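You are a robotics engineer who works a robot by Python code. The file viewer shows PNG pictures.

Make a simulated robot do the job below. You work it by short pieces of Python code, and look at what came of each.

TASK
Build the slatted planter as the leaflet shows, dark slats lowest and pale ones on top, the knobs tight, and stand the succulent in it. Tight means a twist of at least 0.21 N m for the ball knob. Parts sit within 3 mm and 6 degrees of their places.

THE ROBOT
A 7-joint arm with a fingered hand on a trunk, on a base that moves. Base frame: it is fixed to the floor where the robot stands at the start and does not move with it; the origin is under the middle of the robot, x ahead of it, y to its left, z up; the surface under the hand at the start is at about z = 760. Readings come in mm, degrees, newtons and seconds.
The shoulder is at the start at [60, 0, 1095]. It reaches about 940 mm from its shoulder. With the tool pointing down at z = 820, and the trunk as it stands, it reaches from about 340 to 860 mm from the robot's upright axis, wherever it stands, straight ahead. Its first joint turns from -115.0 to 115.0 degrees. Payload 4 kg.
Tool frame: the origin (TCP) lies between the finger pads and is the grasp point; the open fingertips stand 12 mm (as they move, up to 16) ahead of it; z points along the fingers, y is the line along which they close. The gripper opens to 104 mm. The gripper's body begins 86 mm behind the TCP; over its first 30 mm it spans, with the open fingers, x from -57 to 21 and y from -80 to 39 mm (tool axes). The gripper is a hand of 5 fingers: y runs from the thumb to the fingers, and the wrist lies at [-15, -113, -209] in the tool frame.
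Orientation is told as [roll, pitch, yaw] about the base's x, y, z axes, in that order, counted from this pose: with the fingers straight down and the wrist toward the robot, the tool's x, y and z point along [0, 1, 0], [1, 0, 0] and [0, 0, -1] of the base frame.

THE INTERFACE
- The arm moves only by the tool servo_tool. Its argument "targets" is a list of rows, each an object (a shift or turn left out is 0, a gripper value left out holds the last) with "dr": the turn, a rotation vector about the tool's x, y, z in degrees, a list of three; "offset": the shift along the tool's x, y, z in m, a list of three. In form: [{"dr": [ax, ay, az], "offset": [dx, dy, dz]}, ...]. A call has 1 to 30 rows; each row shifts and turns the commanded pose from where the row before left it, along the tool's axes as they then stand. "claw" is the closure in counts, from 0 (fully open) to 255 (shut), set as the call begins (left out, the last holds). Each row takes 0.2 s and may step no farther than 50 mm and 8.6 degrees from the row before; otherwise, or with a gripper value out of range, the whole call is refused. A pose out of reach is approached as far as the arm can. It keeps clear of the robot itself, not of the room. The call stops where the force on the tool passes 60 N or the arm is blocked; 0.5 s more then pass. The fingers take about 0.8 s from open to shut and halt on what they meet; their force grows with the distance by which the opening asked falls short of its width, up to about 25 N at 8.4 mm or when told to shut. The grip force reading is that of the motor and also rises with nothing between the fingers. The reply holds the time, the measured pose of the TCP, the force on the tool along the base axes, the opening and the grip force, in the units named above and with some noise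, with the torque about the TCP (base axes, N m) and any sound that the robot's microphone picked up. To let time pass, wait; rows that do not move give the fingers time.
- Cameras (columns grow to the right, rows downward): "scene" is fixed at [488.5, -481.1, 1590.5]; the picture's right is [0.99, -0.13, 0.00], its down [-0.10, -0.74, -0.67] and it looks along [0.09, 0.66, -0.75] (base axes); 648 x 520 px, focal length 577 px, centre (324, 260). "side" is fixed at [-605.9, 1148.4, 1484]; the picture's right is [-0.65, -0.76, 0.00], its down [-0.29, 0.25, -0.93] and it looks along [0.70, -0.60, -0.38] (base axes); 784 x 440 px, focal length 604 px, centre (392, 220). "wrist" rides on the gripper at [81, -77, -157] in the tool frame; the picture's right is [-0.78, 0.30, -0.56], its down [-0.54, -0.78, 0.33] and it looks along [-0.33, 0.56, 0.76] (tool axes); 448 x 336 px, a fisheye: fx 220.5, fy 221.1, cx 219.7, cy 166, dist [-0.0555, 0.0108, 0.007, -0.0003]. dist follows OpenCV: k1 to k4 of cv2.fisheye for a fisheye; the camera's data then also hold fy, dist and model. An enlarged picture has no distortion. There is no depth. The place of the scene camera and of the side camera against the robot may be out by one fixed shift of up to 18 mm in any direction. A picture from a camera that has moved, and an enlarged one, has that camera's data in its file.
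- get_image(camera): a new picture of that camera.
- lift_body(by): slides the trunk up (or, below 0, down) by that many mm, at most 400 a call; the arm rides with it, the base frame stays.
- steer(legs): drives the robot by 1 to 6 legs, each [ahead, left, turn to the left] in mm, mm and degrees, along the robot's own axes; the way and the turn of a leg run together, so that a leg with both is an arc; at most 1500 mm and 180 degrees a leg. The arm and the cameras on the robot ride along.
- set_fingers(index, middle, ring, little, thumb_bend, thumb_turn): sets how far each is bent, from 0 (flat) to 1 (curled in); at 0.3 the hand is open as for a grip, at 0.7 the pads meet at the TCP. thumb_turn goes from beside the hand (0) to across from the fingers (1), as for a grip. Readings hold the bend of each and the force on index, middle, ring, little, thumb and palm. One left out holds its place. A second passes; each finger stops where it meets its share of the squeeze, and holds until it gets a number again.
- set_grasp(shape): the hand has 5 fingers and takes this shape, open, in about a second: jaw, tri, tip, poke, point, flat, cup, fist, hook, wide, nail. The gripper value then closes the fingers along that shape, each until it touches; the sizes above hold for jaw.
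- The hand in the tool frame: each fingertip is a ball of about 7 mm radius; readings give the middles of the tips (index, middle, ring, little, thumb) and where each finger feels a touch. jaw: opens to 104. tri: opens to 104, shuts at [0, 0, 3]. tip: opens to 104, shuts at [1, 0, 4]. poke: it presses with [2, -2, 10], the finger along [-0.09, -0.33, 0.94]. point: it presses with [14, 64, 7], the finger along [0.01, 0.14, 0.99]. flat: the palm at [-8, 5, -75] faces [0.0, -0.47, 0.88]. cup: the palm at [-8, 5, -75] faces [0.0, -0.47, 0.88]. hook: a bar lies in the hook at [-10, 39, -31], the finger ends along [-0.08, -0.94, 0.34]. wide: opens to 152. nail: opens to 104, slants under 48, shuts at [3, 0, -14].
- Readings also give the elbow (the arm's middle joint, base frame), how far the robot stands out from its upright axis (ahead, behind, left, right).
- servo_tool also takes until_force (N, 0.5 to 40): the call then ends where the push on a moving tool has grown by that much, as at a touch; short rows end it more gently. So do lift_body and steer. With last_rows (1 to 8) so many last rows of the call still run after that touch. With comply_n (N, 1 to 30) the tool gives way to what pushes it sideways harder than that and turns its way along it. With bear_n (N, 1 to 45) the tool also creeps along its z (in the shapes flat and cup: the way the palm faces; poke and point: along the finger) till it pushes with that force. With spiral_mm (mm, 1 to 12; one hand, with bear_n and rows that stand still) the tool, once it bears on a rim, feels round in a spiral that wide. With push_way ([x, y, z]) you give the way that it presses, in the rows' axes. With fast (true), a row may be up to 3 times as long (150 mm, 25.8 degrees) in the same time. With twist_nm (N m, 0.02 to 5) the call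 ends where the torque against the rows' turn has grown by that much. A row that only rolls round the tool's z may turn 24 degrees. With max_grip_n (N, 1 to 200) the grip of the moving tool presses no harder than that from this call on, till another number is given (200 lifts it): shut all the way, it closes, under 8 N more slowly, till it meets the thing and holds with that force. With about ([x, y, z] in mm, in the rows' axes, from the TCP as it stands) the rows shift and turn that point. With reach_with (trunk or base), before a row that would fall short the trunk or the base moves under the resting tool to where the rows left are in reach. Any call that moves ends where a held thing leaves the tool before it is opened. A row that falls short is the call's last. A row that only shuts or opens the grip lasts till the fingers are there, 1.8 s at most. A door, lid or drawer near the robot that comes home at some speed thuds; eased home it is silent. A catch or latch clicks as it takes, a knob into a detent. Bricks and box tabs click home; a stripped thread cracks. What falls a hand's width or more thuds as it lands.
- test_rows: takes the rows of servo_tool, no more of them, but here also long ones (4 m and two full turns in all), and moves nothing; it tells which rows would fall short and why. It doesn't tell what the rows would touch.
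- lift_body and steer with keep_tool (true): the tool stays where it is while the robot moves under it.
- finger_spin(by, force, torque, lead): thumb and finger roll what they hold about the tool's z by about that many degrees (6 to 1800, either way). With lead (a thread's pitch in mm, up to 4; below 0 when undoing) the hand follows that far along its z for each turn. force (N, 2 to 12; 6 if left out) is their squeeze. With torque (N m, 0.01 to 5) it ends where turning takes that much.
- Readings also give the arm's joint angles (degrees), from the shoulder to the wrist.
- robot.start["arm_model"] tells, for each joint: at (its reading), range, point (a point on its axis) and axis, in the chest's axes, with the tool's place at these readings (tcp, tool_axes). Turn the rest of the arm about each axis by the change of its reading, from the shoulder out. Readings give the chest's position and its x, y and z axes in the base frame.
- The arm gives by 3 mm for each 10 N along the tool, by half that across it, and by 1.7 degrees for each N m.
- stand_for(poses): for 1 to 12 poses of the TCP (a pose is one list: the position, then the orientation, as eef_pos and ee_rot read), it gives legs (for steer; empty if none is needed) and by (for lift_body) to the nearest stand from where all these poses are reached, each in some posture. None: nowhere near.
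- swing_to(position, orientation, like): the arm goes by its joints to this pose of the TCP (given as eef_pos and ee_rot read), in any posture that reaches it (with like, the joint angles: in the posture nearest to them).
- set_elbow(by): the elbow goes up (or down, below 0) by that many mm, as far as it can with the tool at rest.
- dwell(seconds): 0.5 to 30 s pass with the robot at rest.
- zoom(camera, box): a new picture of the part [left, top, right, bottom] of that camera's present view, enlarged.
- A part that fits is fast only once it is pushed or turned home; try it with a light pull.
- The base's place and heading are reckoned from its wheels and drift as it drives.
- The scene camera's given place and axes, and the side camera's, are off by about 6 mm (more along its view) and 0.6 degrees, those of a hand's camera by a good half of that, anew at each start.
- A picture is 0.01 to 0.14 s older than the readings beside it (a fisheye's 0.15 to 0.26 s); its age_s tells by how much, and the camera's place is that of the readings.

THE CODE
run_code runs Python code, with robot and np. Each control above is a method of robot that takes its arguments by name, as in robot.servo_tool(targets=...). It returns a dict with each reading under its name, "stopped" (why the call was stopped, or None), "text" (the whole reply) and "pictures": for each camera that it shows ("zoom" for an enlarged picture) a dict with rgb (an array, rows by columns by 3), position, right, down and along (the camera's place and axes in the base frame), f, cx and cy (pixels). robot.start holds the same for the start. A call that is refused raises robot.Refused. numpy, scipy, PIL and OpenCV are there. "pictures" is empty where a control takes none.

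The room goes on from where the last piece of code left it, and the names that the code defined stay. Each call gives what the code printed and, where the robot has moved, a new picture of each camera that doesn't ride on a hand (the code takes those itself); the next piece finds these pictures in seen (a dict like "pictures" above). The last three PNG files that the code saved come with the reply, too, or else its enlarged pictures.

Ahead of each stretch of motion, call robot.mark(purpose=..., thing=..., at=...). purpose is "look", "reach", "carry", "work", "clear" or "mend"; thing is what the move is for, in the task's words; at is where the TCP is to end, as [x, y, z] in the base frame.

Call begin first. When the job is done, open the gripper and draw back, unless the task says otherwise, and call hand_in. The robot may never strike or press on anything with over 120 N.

Request:
begin()

```text
The code runs in /workdir/runs/start0.
time_s: 0.0
eef_pos: [451.3, 487.5, 990.6]
ee_rot: [0.0, -0.1, 0.0]
wrist_force: [0.3, 0.0, -0.3]
ft_torque: [0.0, 0.0, 0.01]
width: 103.7
grasp_force: 0.1
shape: jaw
bend: [0.3, 0.3, 0.3, 0.3, 0.3, 0.97]
finger forces: [0.0, 0.1, 0.0, 0.1, 0.0, 0.0]
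fingertips: [[6.3, 58.3, 3.2], [-11.4, 58.5, 4.1], [-27.9, 59.1, -0.2], [-43.3, 56.4, -18.7], [0.0, -59.2, 1.9]]
joint angles: [-81.2, 46.8, -36.8, 74.7, -7.3, 44.2, 63.3]
elbow: [97.9, 250.6, 1333.4]
trunk travel left (down, up): [-675.0, 315.0]
robot x, y, heading: [0.7, 1.0, 0.2]
stands out: [528.0, 276.0, 531.0, 276.0]
chest position: [1.3, 2.5, 1094.5]
chest axes: [[1.0, 0.0, -0.0008], [0.0, 1.0, -0.0024], [0.0008, 0.0024, 1.0]]
at 0 s; pictures: scene, side
```

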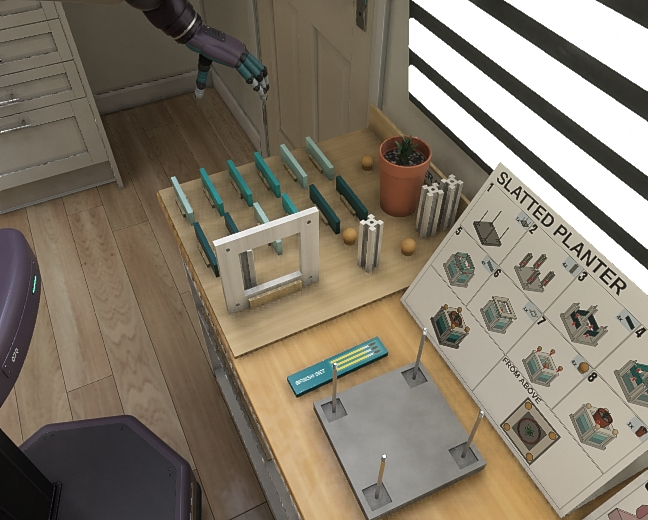

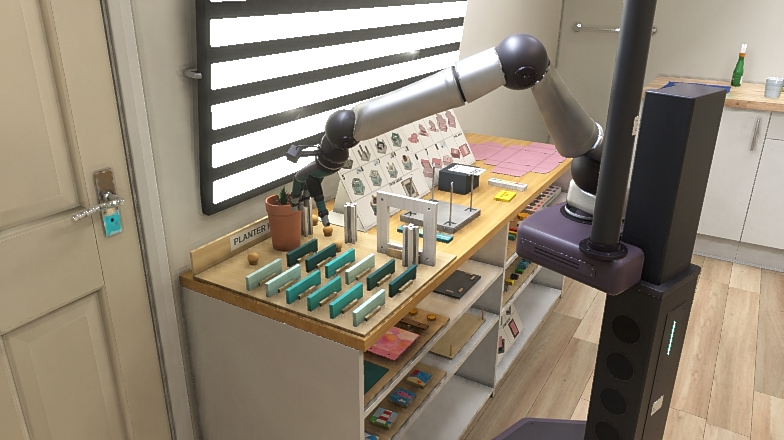

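```python
from PIL import Image
import cv2
print(robot.start.keys())
print(robot.start['arm_model'])
def sv(p,name):
    Image.fromarray(p['rgb']).save(name)
def Z(cam,box,name=None):
    r=robot.zoom(camera=cam,box=box)
    p=r['pictures']['zoom']
    if name: sv(p,name)
    return p
p=Z('scene',[400,160,648,400],'a.png'); print({k:v for k,v in p.items() if k!='rgb'},p['rgb'].shape)
p=Z('scene',[440,320,648,520],'b.png')
p=Z('scene',[150,110,480,370],'c.png')
```

```text
dict_keys(['stopped', 'text', 'time_s', 'eef_pos', 'ee_rot', 'wrist_force', 'ft_torque', 'width', 'grasp_force', 'shape', 'bend', 'finger forces', 'fingertips', 'joint angles', 'elbow', 'trunk travel left (down, up)', 'robot x, y, heading', 'stands out', 'chest position', 'chest axes', 'pictures', 'arm_model'])
{'at': [-81.16, 46.79, -36.79, 74.74, -7.34, 44.19, 63.29], 'range': [[-112.0, 112.0], [-18.0, 155.0], [-147.0, 147.0], [2.0, 152.0], [-164.0, 164.0], [-115.0, 115.0], [-172.0, 172.0]], 'point': [[59.2, -2.4, -99.8], [59.1, -2.6, 0.2], [70.8, 72.8, 72.2], [98.2, 248.9, 240.4], [174.5, 318.8, 197.8], [336.9, 467.4, 107.1], [379.1, 467.6, 51.2]], 'axis': [[0.0008, 0.0024, -1.0], [-0.9881, 0.1537, -0.0004], [0.1115, 0.7186, 0.6864], [-0.7279, 0.5293, -0.4359], [0.6821, 0.6243, -0.3809], [-0.7129, 0.4516, -0.5364], [0.6026, 0.0034, -0.798]], 'slides': [False, False, False, False, False, False, False], 'tcp': [450.5, 483.2, -102.0], 'tool_axes': [[-0.0002, 1.0, 0.0041], [1.0, 0.0002, 0.001], [0.001, 0.0041, -1.0]]}
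{'position': array([ 488.5, -481.1, 1590.5]), 'right': array([ 0.9916, -0.1294,  0.    ]), 'down': array([-0.0965, -0.739 , -0.6667]), 'along': array([ 0.0863,  0.6611, -0.7453]), 'f': 1251.1, 'cx': -54.0, 'cy': 216.7, 'age_s': 0.015} (520, 648, 3)
at 0 s; pictures: a.png, b.png, c.png
```

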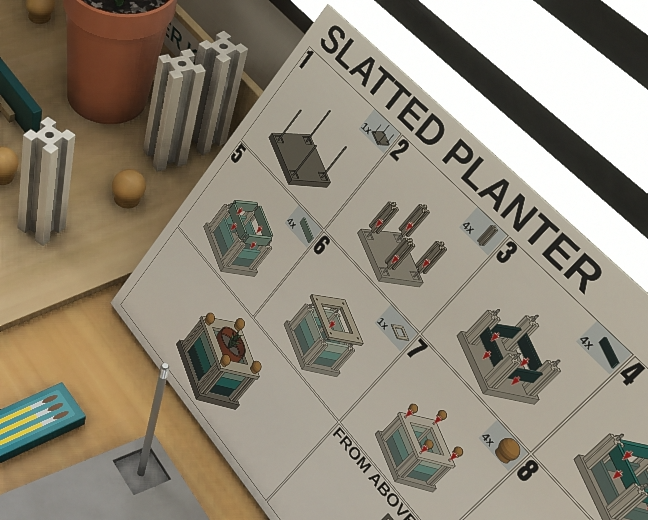

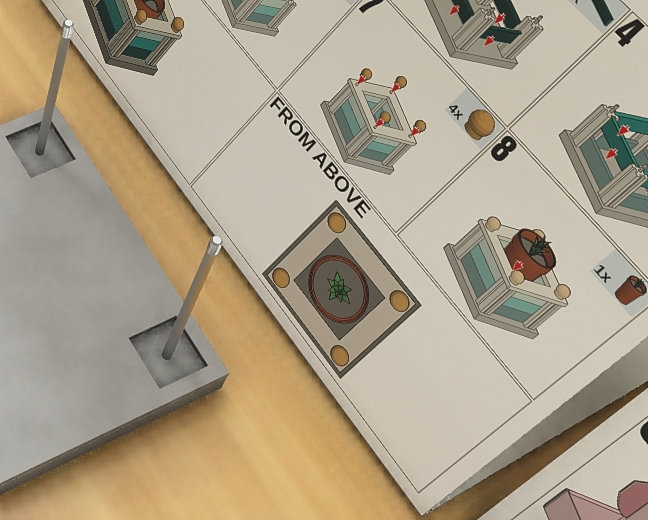

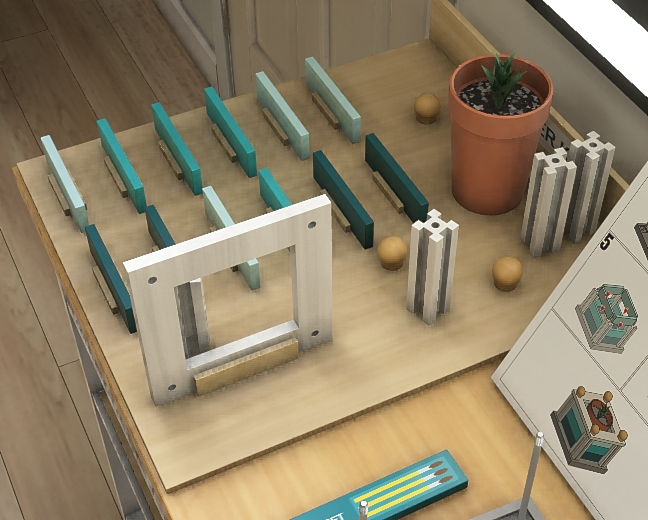

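```python
def Zb(cam,c,s,name=None):
    # centred zoom, box width s
    h=s*(520/648 if cam=='scene' else 440/784 if cam=='side' else 336/448)
    return Z(cam,[int(c[0]-s/2),int(c[1]-h/2),int(c[0]+s/2),int(c[1]+h/2)],name)
a=Zb('scene',(500,235),108);b=Zb('scene',(545,272),108);c=Zb('scene',(592,322),108);d=Zb('scene',(594,375),108)
im=np.vstack([np.hstack([a['rgb'],b['rgb']]),np.hstack([c['rgb'],d['rgb']])])
Image.fromarray(im).save('a.png')
a=Zb('scene',(465,268),108);b=Zb('scene',(505,312),108);c=Zb('scene',(550,365),108);d=Zb('scene',(594,425),108)
im=np.vstack([np.hstack([a['rgb'],b['rgb']]),np.hstack([c['rgb'],d['rgb']])])
Image.fromarray(im).save('b.png')
a=Zb('scene',(450,325),108);b=Zb('scene',(530,430),108);c=Zb('scene',(375,240),108);d=Zb('scene',(435,200),108)
im=np.vstack([np.hstack([a['rgb'],b['rgb']]),np.hstack([c['rgb'],d['rgb']])])
Image.fromarray(im).save('c.png')
```

```text
at 0 s; pictures: a.png, b.png, c.png
```

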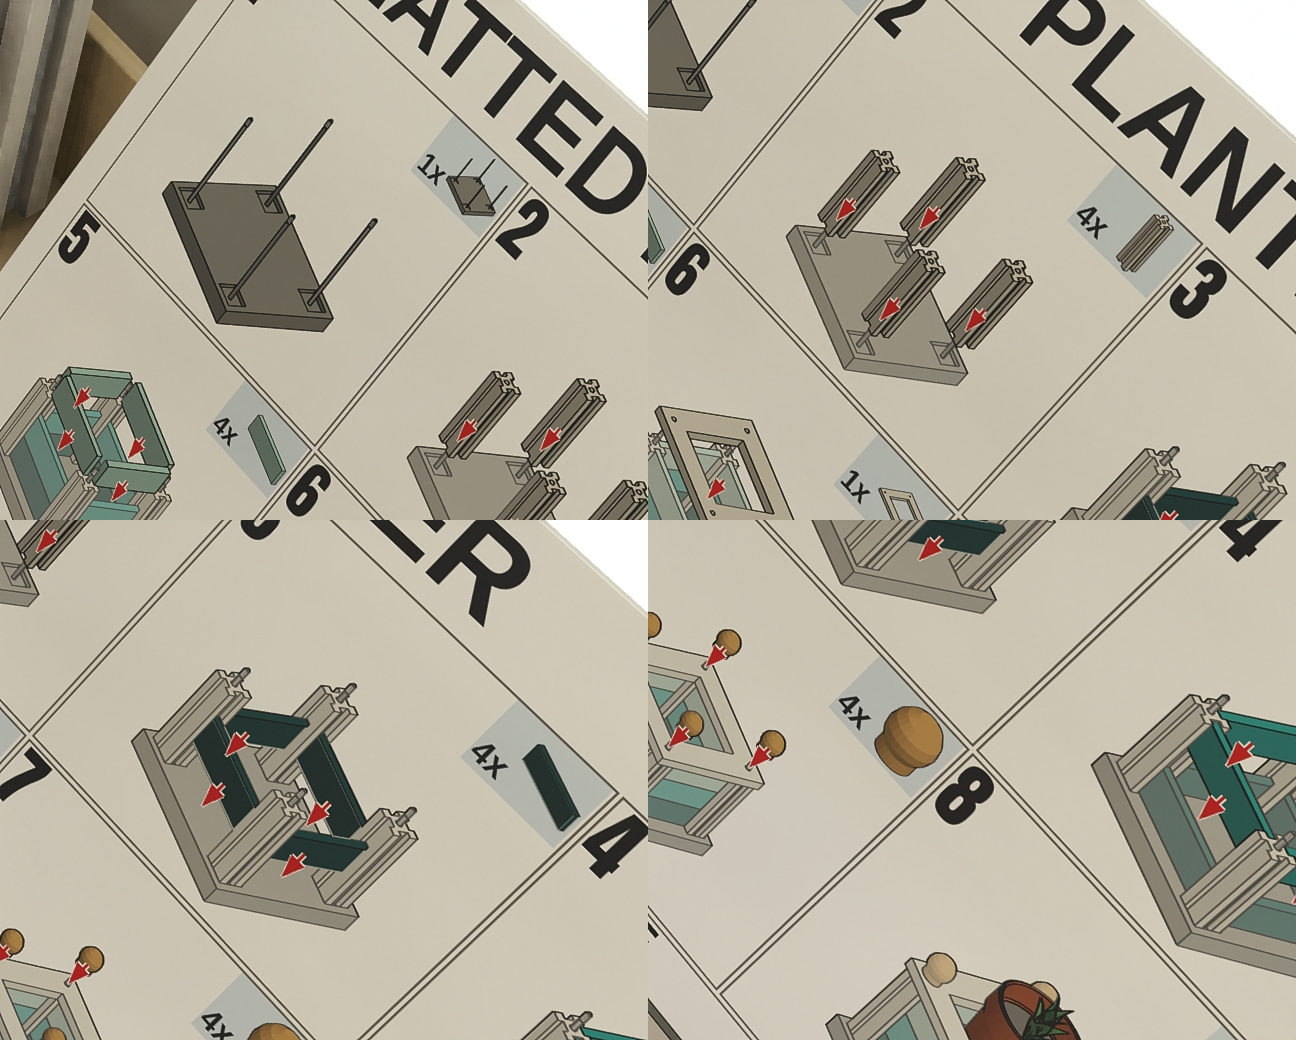

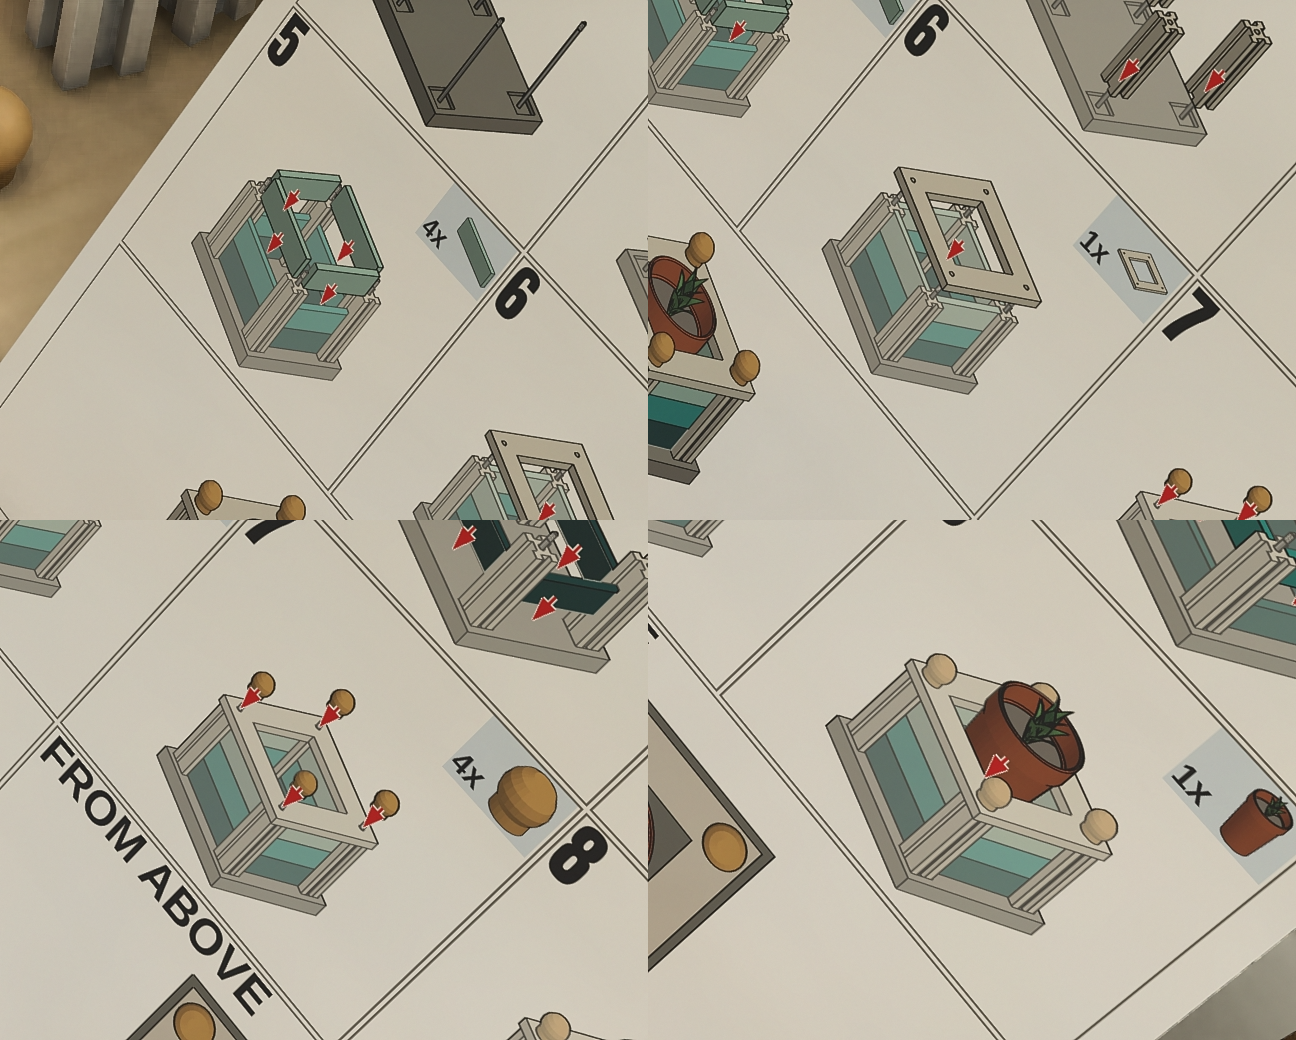

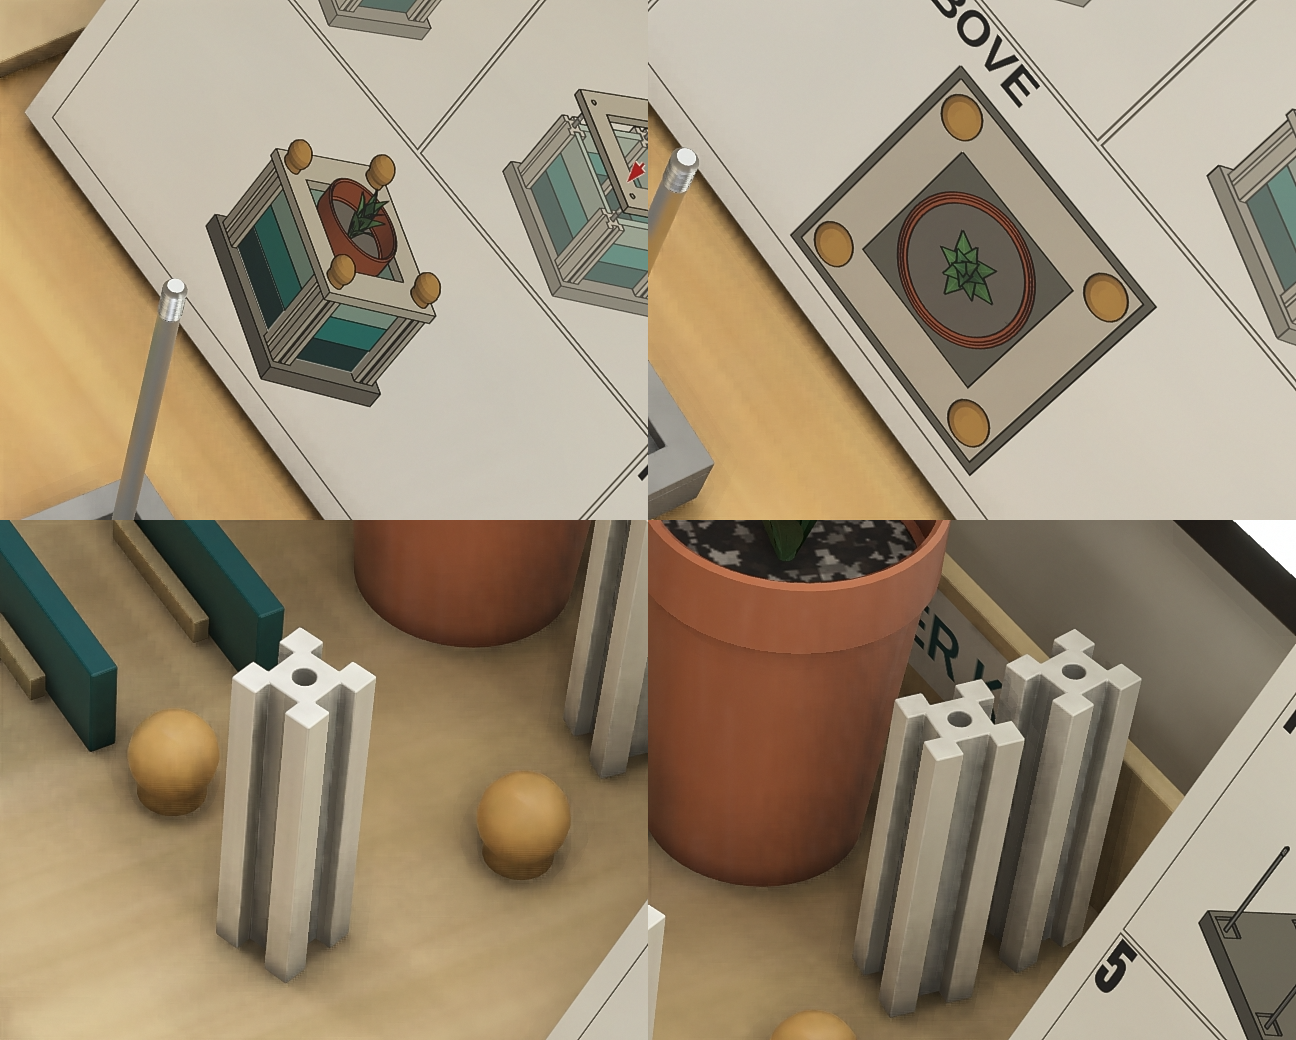

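```python
a=Z('side',[230,175,490,335],'a.png'); print(a['rgb'].shape)
r=robot.get_image(camera='wrist'); w=r['pictures']['wrist']; print({k:v for k,v in w.items() if k!='rgb'})
Image.fromarray(w['rgb']).resize((896,672),Image.LANCZOS).save('b.png')
a=Zb('side',(330,230),130);b=Zb('side',(420,230),130);c=Zb('side',(290,270),130);d=Zb('side',(370,285),130)
im=np.vstack([np.hstack([a['rgb'],b['rgb']]),np.hstack([c['rgb'],d['rgb']])])
Image.fromarray(im).save('c.png')
```

```text
(440, 784, 3)
{'position': array([ 374.6,  568.5, 1147. ]), 'right': array([ 0.2955, -0.7758,  0.5575]), 'down': array([-0.7768, -0.5348, -0.3325]), 'along': array([ 0.5561, -0.3349, -0.7607]), 'f': 220.5, 'cx': 219.7, 'cy': 166.0, 'fy': 221.1, 'dist': array([-0.0555,  0.0108,  0.007 , -0.0003]), 'model': 'fisheye', 'age_s': 0.241}
at 0 s; pictures: a.png, b.png, c.png
```

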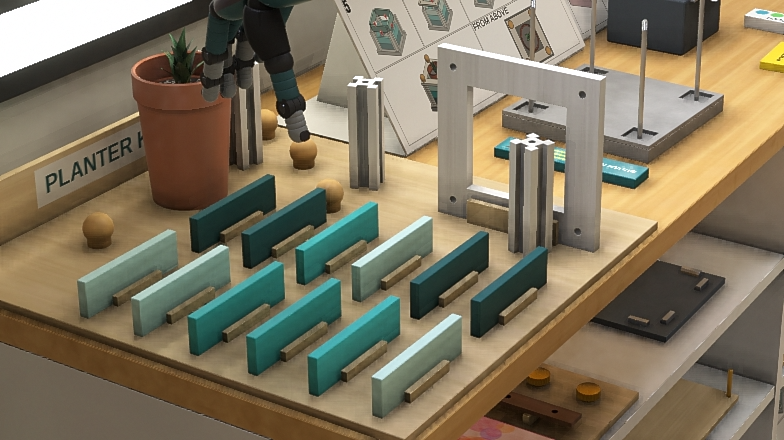

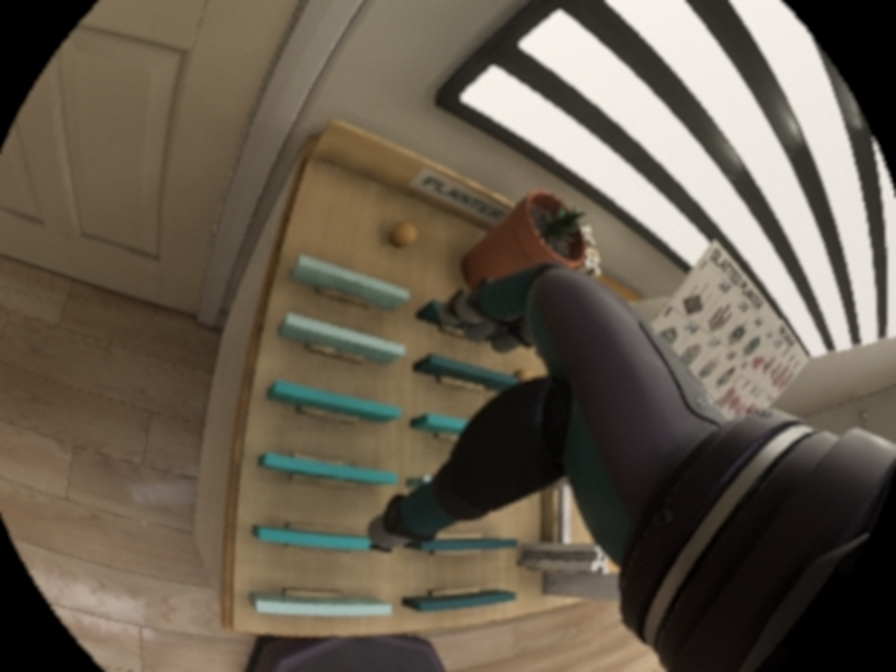

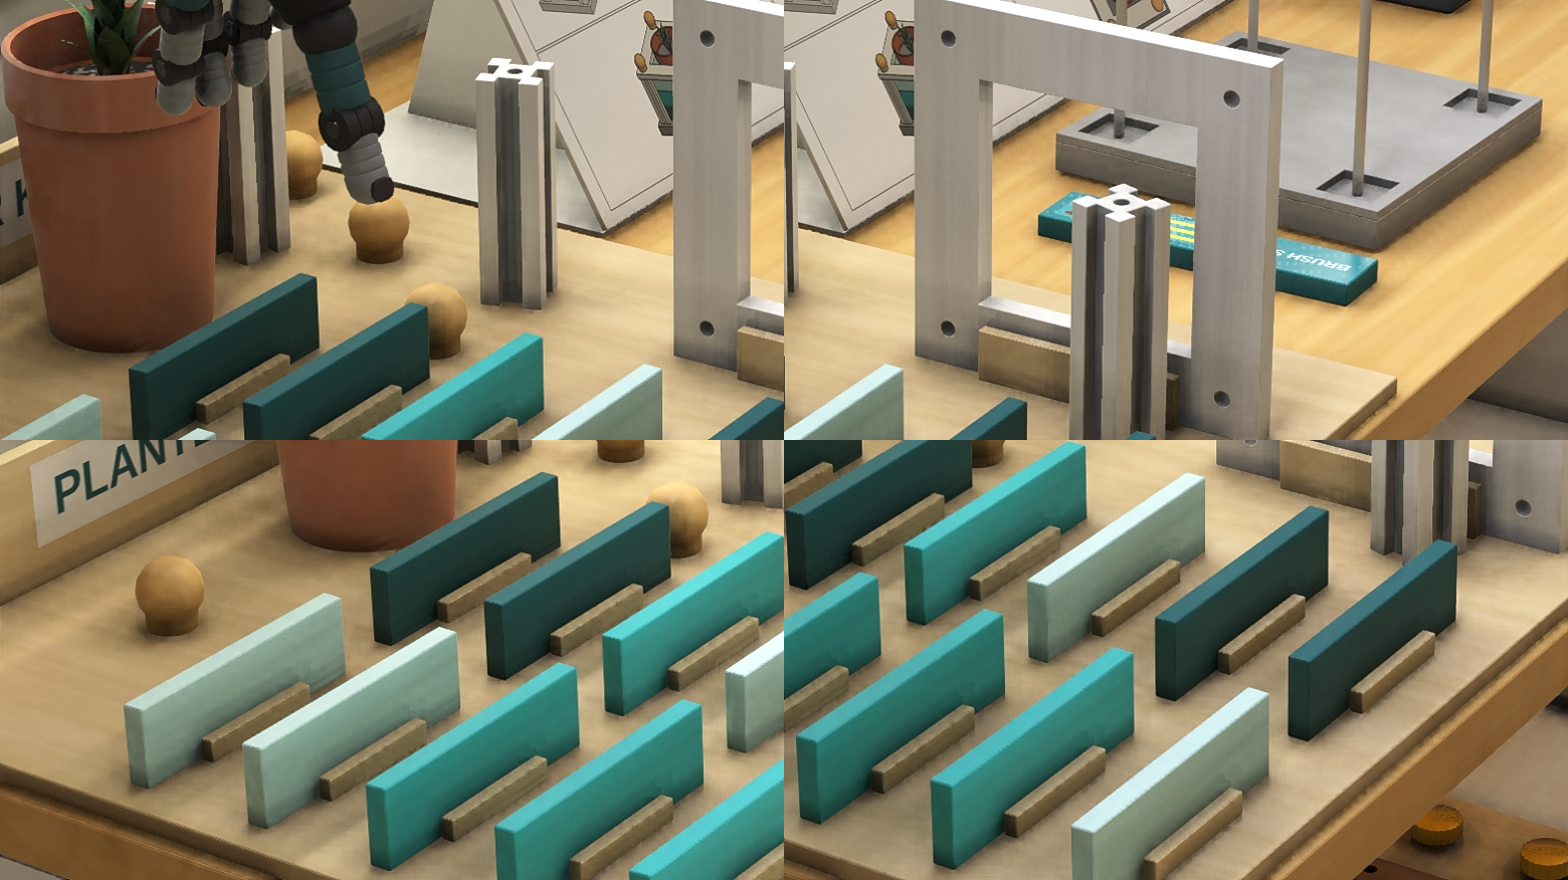

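```python
import pickle
np.set_printoptions(precision=2,suppress=True,linewidth=160)
S0=robot.start['pictures']
CAM={k:{kk:vv for kk,vv in S0[k].items() if kk!='rgb'} for k in S0}
print(CAM)
def mosaic(cam,box,K=6):
    c=CAM[cam]; W,H=(648,520) if cam=='scene' else (784,440)
    tw,th=W/K,H/K
    x0,y0,x1,y1=box
    can=np.zeros((int((y1-y0)*K),int((x1-x0)*K),3),np.float32); wt=np.zeros(can.shape[:2],np.float32)
    nx=max(1,int(np.ceil((x1-x0-4)/(tw-6)))); ny=max(1,int(np.ceil((y1-y0-4)/(th-6))))
    for i in range(nx):
        for j in range(ny):
            l=x0+(0 if nx==1 else i*(x1-x0-tw)/(nx-1)); t=y0+(0 if ny==1 else j*(y1-y0-th)/(ny-1))
            l=min(max(0,l),W-tw); t=min(max(0,t),H-th)
            p=Z(cam,[int(np.floor(l)),int(np.floor(t)),int(np.ceil(l+tw)),int(np.ceil(t+th))])
            s=K*c['f']/p['f']
            # canvas coords (continuous, edge origin): U=K*(u-x0), u=cx+f/pf*(up-pcx)
            M=np.array([[s,0,K*(c['cx']-x0)-s*p['cx']+0.5*s-0.5],[0,s,K*(c['cy']-y0)-s*p['cy']+0.5*s-0.5]])
            can+=cv2.warpAffine(p['rgb'].astype(np.float32),M,can.shape[1::-1],flags=cv2.INTER_LINEAR)
            wt+=cv2.warpAffine(np.ones(p['rgb'].shape[:2],np.float32),M,can.shape[1::-1],flags=cv2.INTER_LINEAR)
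    rgb=(can/np.maximum(wt,1e-3)[...,None]).clip(0,255).astype(np.uint8)
    d=dict(c); d.update(rgb=rgb,f=c['f']*K,cx=K*(c['cx']-x0),cy=K*(c['cy']-y0),cam=cam)
    return d
M1=mosaic('scene',[140,110,520,520]); M2=mosaic('side',[220,150,500,350])
print(M1['rgb'].shape,M2['rgb'].shape)
sv(M1,'M1.png'); sv(M2,'M2.png')
```

```text
{'scene': {'position': array([ 488.5, -481.1, 1590.5]), 'right': array([ 0.99, -0.13,  0.  ]), 'down': array([-0.1 , -0.74, -0.67]), 'along': array([ 0.09,  0.66, -0.75]), 'f': 577.4, 'cx': 324.0, 'cy': 260.0, 'age_s': 0.015}, 'wrist': {'position': array([ 374.6,  568.5, 1147. ]), 'right': array([ 0.3 , -0.78,  0.56]), 'down': array([-0.78, -0.53, -0.33]), 'along': array([ 0.56, -0.33, -0.76]), 'f': 220.5, 'cx': 219.7, 'cy': 166.0, 'fy': 221.1, 'dist': array([-0.06,  0.01,  0.01, -0.  ]), 'model': 'fisheye', 'age_s': 0.241}, 'side': {'position': array([-605.9, 1148.4, 1484. ]), 'right': array([-0.65, -0.76,  0.  ]), 'down': array([-0.29,  0.25, -0.93]), 'along': array([ 0.7 , -0.6 , -0.38]), 'f': 604.4, 'cx': 392.0, 'cy': 220.0, 'age_s': 0.039}}
(2460, 2280, 3) (1200, 1680, 3)
at 0 s; pictures: M2.png
```

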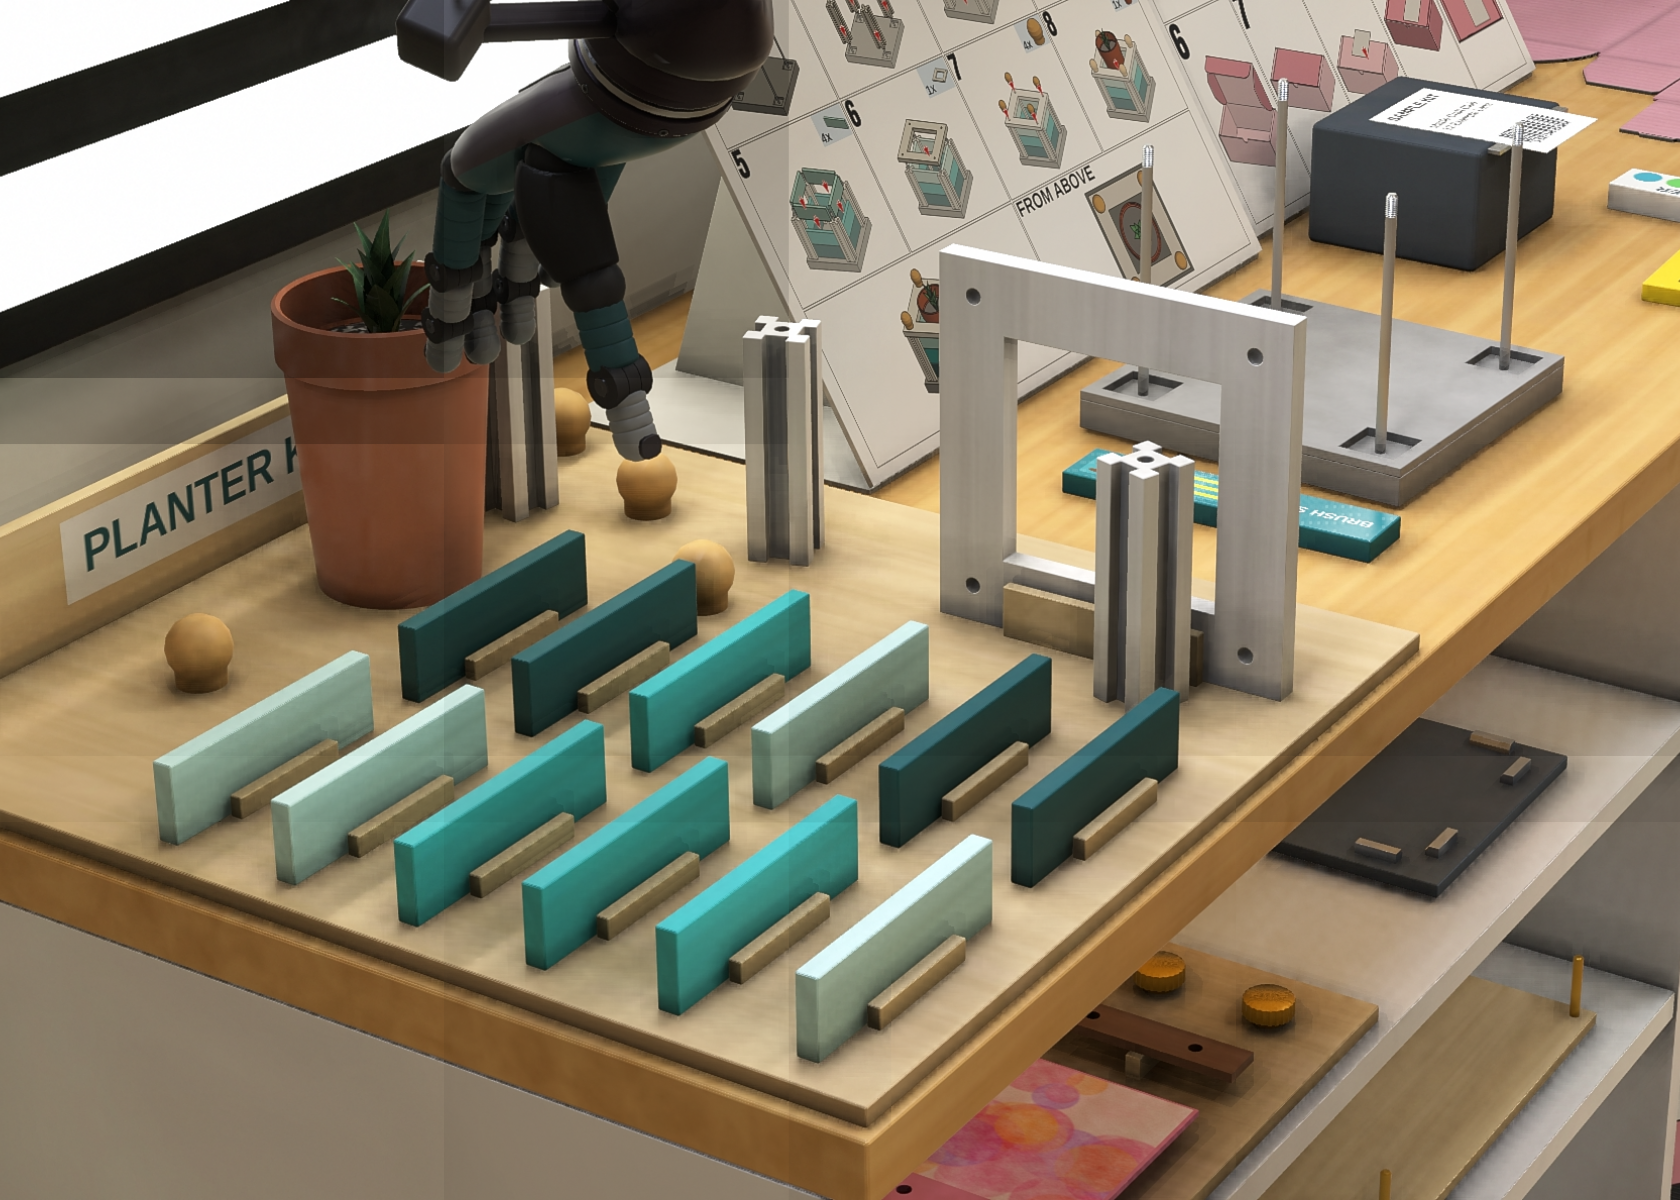

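```python
def crop(P,box,name=None,s=1):
    x0,y0,x1,y1=box
    d=dict(P); rgb=P['rgb'][y0:y1,x0:x1]
    if s!=1: rgb=cv2.resize(rgb,None,fx=s,fy=s,interpolation=cv2.INTER_CUBIC)
    d.update(rgb=rgb,f=P['f']*s,cx=(P['cx']-x0)*s,cy=(P['cy']-y0)*s)
    if name: sv(d,name)
    return d
C1=crop(M1,[100,0,2020,1500],'a.png'); C2=crop(M1,[800,1200,2200,2460],'b.png')
```

```text
at 0 s; pictures: a.png, b.png
```

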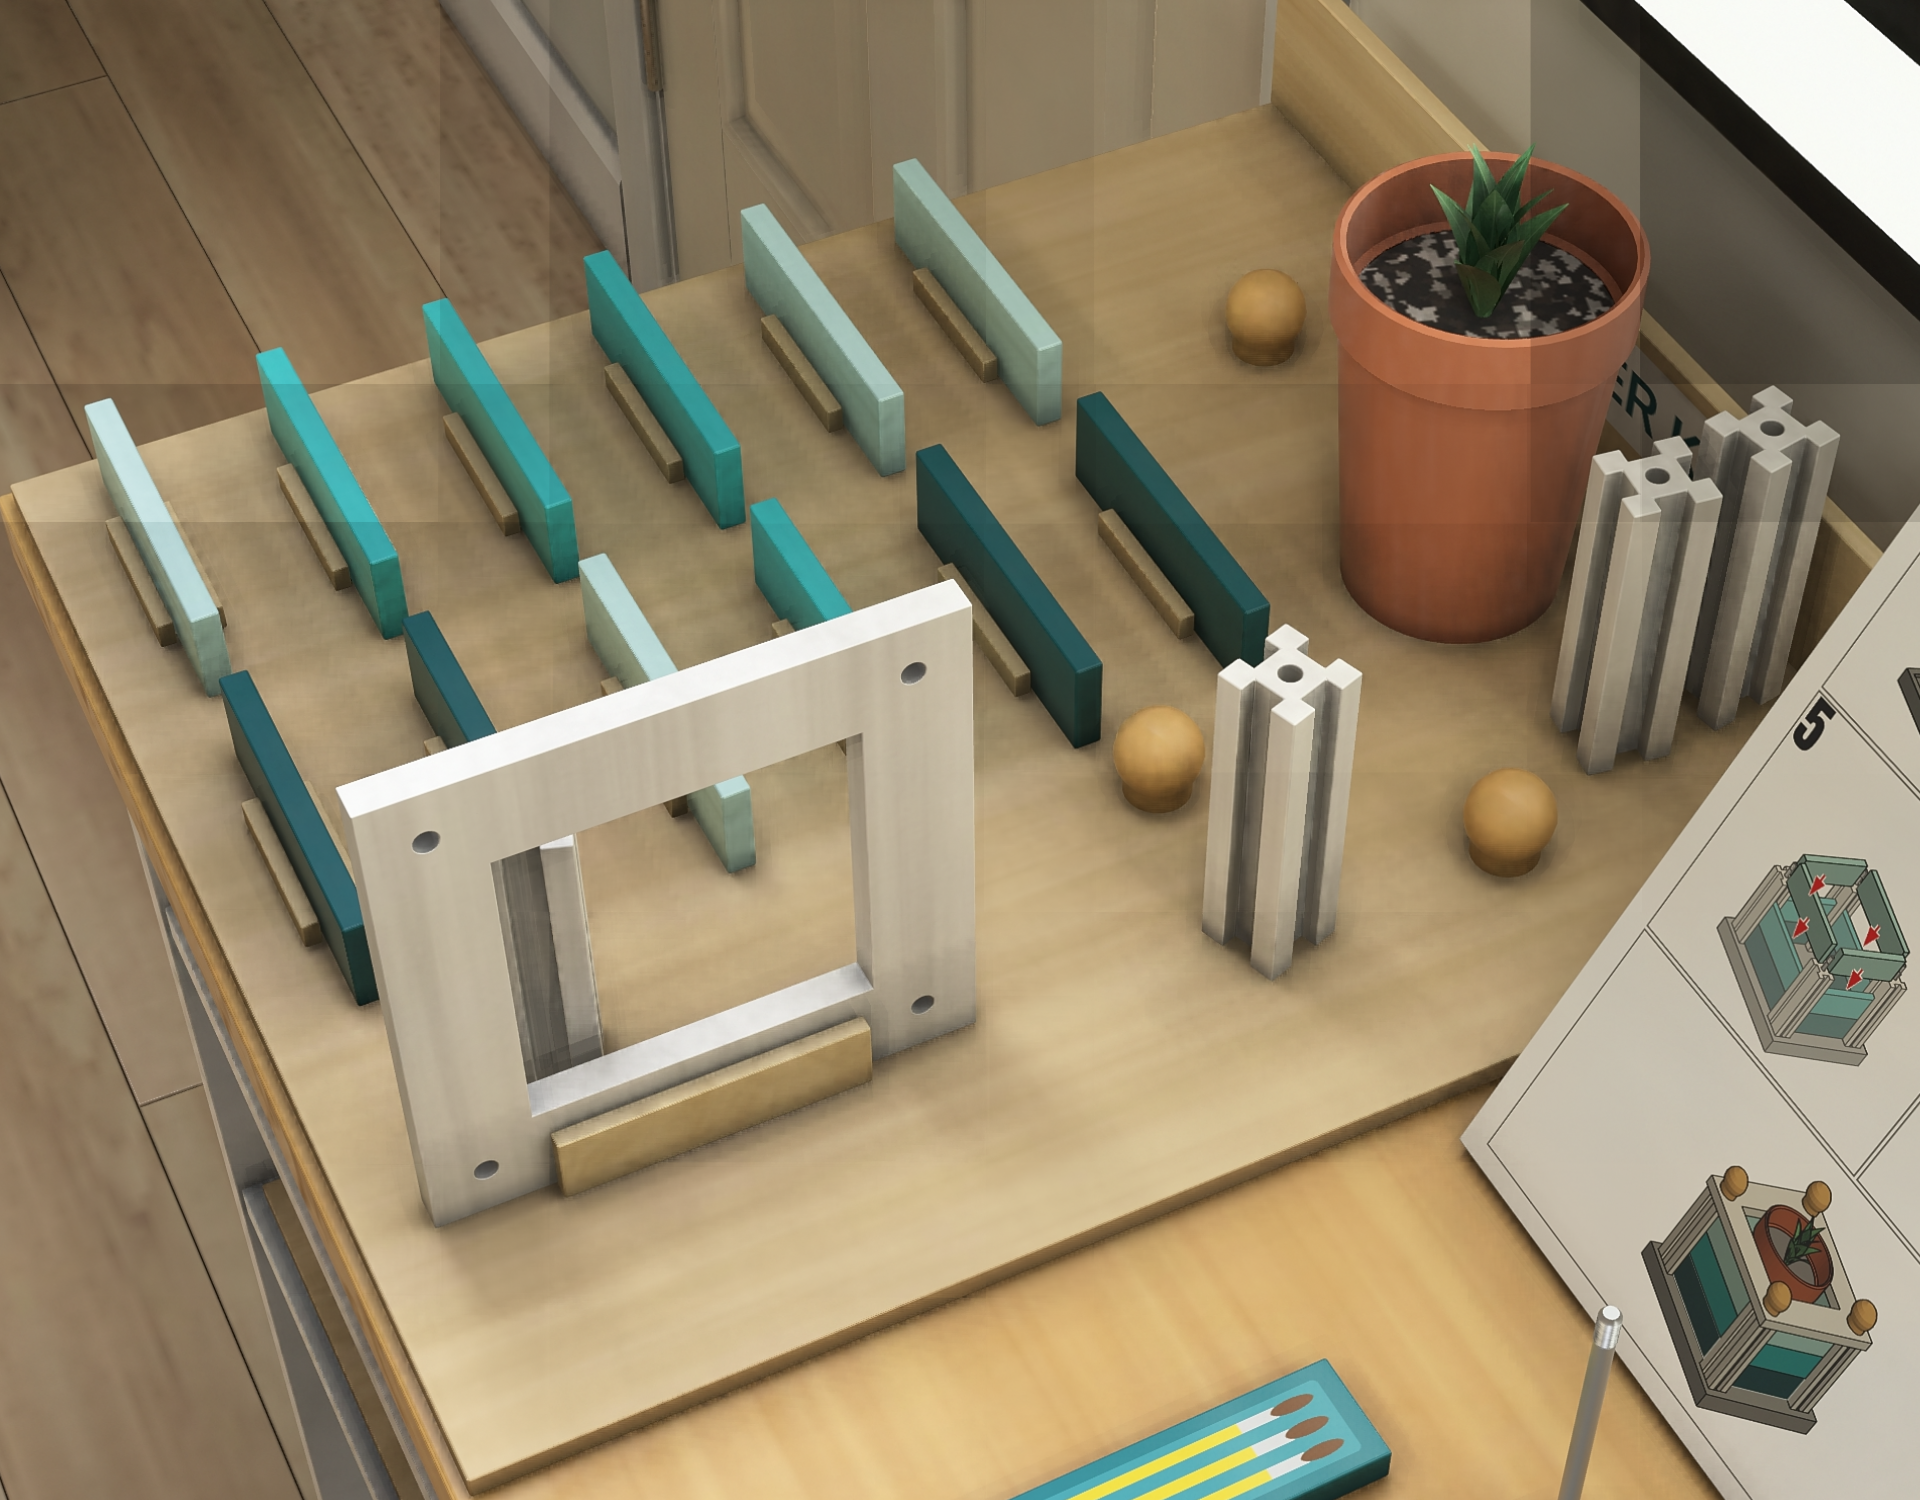

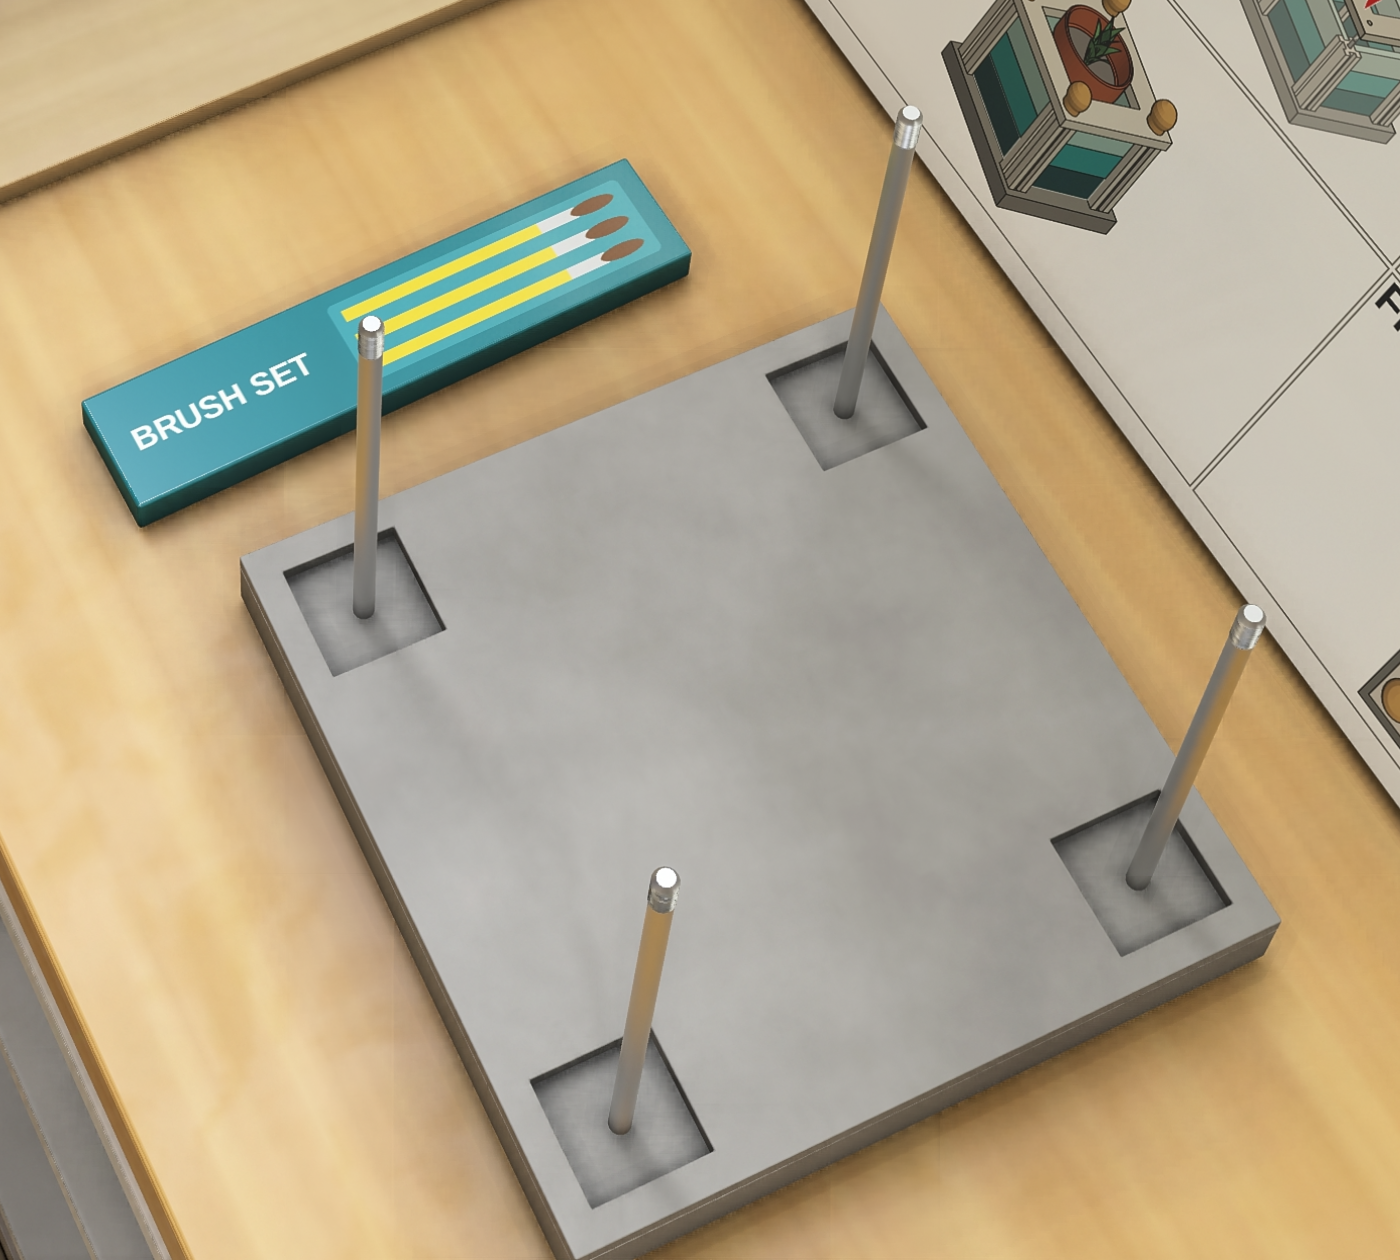

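```python
from scipy.spatial.transform import Rotation as Rot
from scipy.optimize import least_squares
def axes(P):
    R=np.array([P['right'],P['down'],P['along']],float)
    U,_,V=np.linalg.svd(R); return U@V
def ray0(P,uv):
    d=np.array([(uv[0]-P['cx'])/P['f'],(uv[1]-P['cy'])/P['f'],1.])
    d=axes(P).T@d; return np.array(P['position'],float),d/np.linalg.norm(d)
def tri_rays(rays):
    A=np.zeros((3,3));b=np.zeros(3)
    for o,d in rays:
        M=np.eye(3)-np.outer(d,d);A+=M;b+=M@o
    X=np.linalg.solve(A,b)
    return X,[np.linalg.norm(np.cross(X-o,d)) for o,d in rays]
print(repr(CAM['scene']['right'].tolist()),CAM['side']['right'].tolist())
pairs={
'rodA':(C2,(371,323),(1391,197)),'rodB':(C2,(910,112),(1148,148)),'rodC':(C2,(1253,613),(1283,82)),'rodD':(C2,(666,877),(1519,125)),
'baseA':(C2,(240,557),(1399,472)),'baseC':(C2,(1281,922),(1262,288)),
'frBL':(C1,(336,790),(1295,325)),'frFL':(C1,(352,818),(1307,316)),'frBR':(C1,(953,579),(941,253)),'frFR':(C1,(971,604),(953,244)),
'post1':(C1,(1290,673),(783,328)),
'k1':(C1,(1266,308),(199,646)),'k2':(C1,(1159,751),(702,571)),'k3':(C1,(1511,814),(646,481)),
's0a':(C1,(85,405),(817,979)),'s0b':(C1,(194,620),(992,841)),
's5a':(C1,(893,164),(170,768)),'s5b':(C1,(1039,348),(369,657)),
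't0a':(C1,(220,677),(1030,808)),'t5a':(C1,(1077,399),(415,630)),'t5b':(C1,(1247,612),(585,536)),
'tray1':(C1,(469,1481),(1419,634)),'tray0':(C1,(11,486),(867,1108)),
}
for k,(P,a,b) in pairs.items():
    X,e=tri_rays([ray0(P,a),ray0(M2,b)]); print(k,X,np.round(e[0]*2,1))
```

```text
[0.9916, -0.1294, 0.0] [-0.6528, -0.7575, 0.0]
rodA [553.48 -76.57 919.37] 8.5
rodB [686.29 -37.78 920.8 ] 9.1
rodC [ 725.92 -171.27  920.22] 10.2
rodD [ 592.73 -210.7   919.17] 10.4
baseA [524.42 -59.66 787.38] 7.6
baseC [ 754.75 -187.66  790.53] 10.3
frBL [396.64 142.94 950.99] 5.6
frFL [400.58 132.17 951.3 ] 5.8
frBR [561.48 198.55 952.11] 6.4
frFR [565.3  188.14 952.62] 5.6
post1 [660.18 212.12 891.65] 5.3
k1 [710.73 493.6  797.82] 2.4
k2 [636.48 278.89 795.72] 4.0
k3 [741.37 236.87 795.32] 5.4
s0a [293.02 475.83 813.12] 1.9
s0b [332.18 362.42 812.27] 3.8
s5a [584.3  573.69 815.37] 1.5
s5b [622.81 460.61 814.74] 3.5
t0a [341.48 334.7  812.72] 2.9
t5a [632.24 431.95 814.8 ] 2.9
t5b [670.93 319.21 813.85] 5.2
tray1 [407.25  47.28 774.43] 5.8
tray0 [260.23 479.6  776.89] 1.4
at 0 s; pictures: none, as the robot has not moved
```

```python
import time
R0=np.array([[0,1,0],[1,0,0],[0,0,-1.]]).T
def rpy2R(rpy): return Rot.from_euler('xyz',rpy,degrees=True).as_matrix()@R0
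def R2rpy(R): return Rot.from_matrix(R@R0.T).as_euler('xyz',degrees=True)
CORR={'scene':np.zeros(6),'side':np.zeros(6),'wrist':np.zeros(6)}
def campose(P,corr=None):
    c=(CORR if corr is None else corr)[P['cam']]
    A=axes(P); o=np.array(P['position'],float)
    if P['cam']=='wrist':
        Rt=P['Rt']; return o+Rt@c[:3], A@(Rt@Rot.from_rotvec(np.radians(c[3:6])).as_matrix().T@Rt.T)
    return o+c[:3], A@Rot.from_rotvec(np.radians(c[3:6])).as_matrix().T
def proj(P,X,corr=None):
    o,A=campose(P,corr); Y=(np.atleast_2d(X)-o)@A.T
    return np.c_[P['cx']+P['f']*Y[:,0]/Y[:,2],P['cy']+P['f']*Y[:,1]/Y[:,2]]
def ray(P,uv):
    o,A=campose(P); d=A.T@np.array([(uv[0]-P['cx'])/P['f'],(uv[1]-P['cy'])/P['f'],1.]); return o,d/np.linalg.norm(d)
def onz(P,uv,z):
    o,d=ray(P,uv); return o+d*(z-o[2])/d[2]
def tri(*a): return tri_rays([ray(P,uv) for P,uv in a])
def look(cam,X,s=None):
    # zoom centred on a world point
    c=dict(CAM[cam],cam=cam); uv=proj(c,X)[0]
    W,H=(648,520) if cam=='scene' else (784,440)
    if s is None: s=W/6
    h=s*H/W
    l=int(round(min(max(0,uv[0]-s/2),W-s))); t=int(round(min(max(0,uv[1]-h/2),H-h)))
    p=dict(Z(cam,[l,t,min(W,int(np.ceil(l+s))),min(H,int(np.ceil(t+h)))])); p['cam']=cam; return p
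for P,c in((M1,'scene'),(C1,'scene'),(C2,'scene'),(M2,'side')): P['cam']=c
st=robot.start
p0=np.array(st['eef_pos']);Rt0=rpy2R(st['ee_rot'])
tips0=p0+np.array(st['fingertips'])@Rt0.T
H1=look('scene',p0+[0,0,20]);H2=look('side',p0+[0,0,20])
def circ(img,P,X,r,col=(255,0,0),s=1):
    o,A=campose(P)
    for x in np.atleast_2d(X):
        uv=proj(P,x)[0]; rr=r*P['f']/((x-o)@A[2])
        cv2.circle(img,(int((uv[0]*s-.5)*16),int((uv[1]*s-.5)*16)),int(rr*s*16),col,1,cv2.LINE_AA,4)
for P,n in((H1,'a.png'),(H2,'b.png')):
    im=cv2.resize(P['rgb'],None,fx=2,fy=2,interpolation=cv2.INTER_CUBIC); circ(im,P,tips0,7,s=2); Image.fromarray(im).save(n); print(proj(P,tips0)*2)
```

```text
[[1037.02  599.17]
 [1046.14  665.6 ]
 [1055.1   699.71]
 [1035.46  650.82]
 [ 288.74  668.41]]
[[589.76 474.6 ]
 [669.   456.76]
 [739.07 414.92]
 [809.14 310.52]
 [969.84 641.36]]
at 0 s; pictures: a.png, b.png
```

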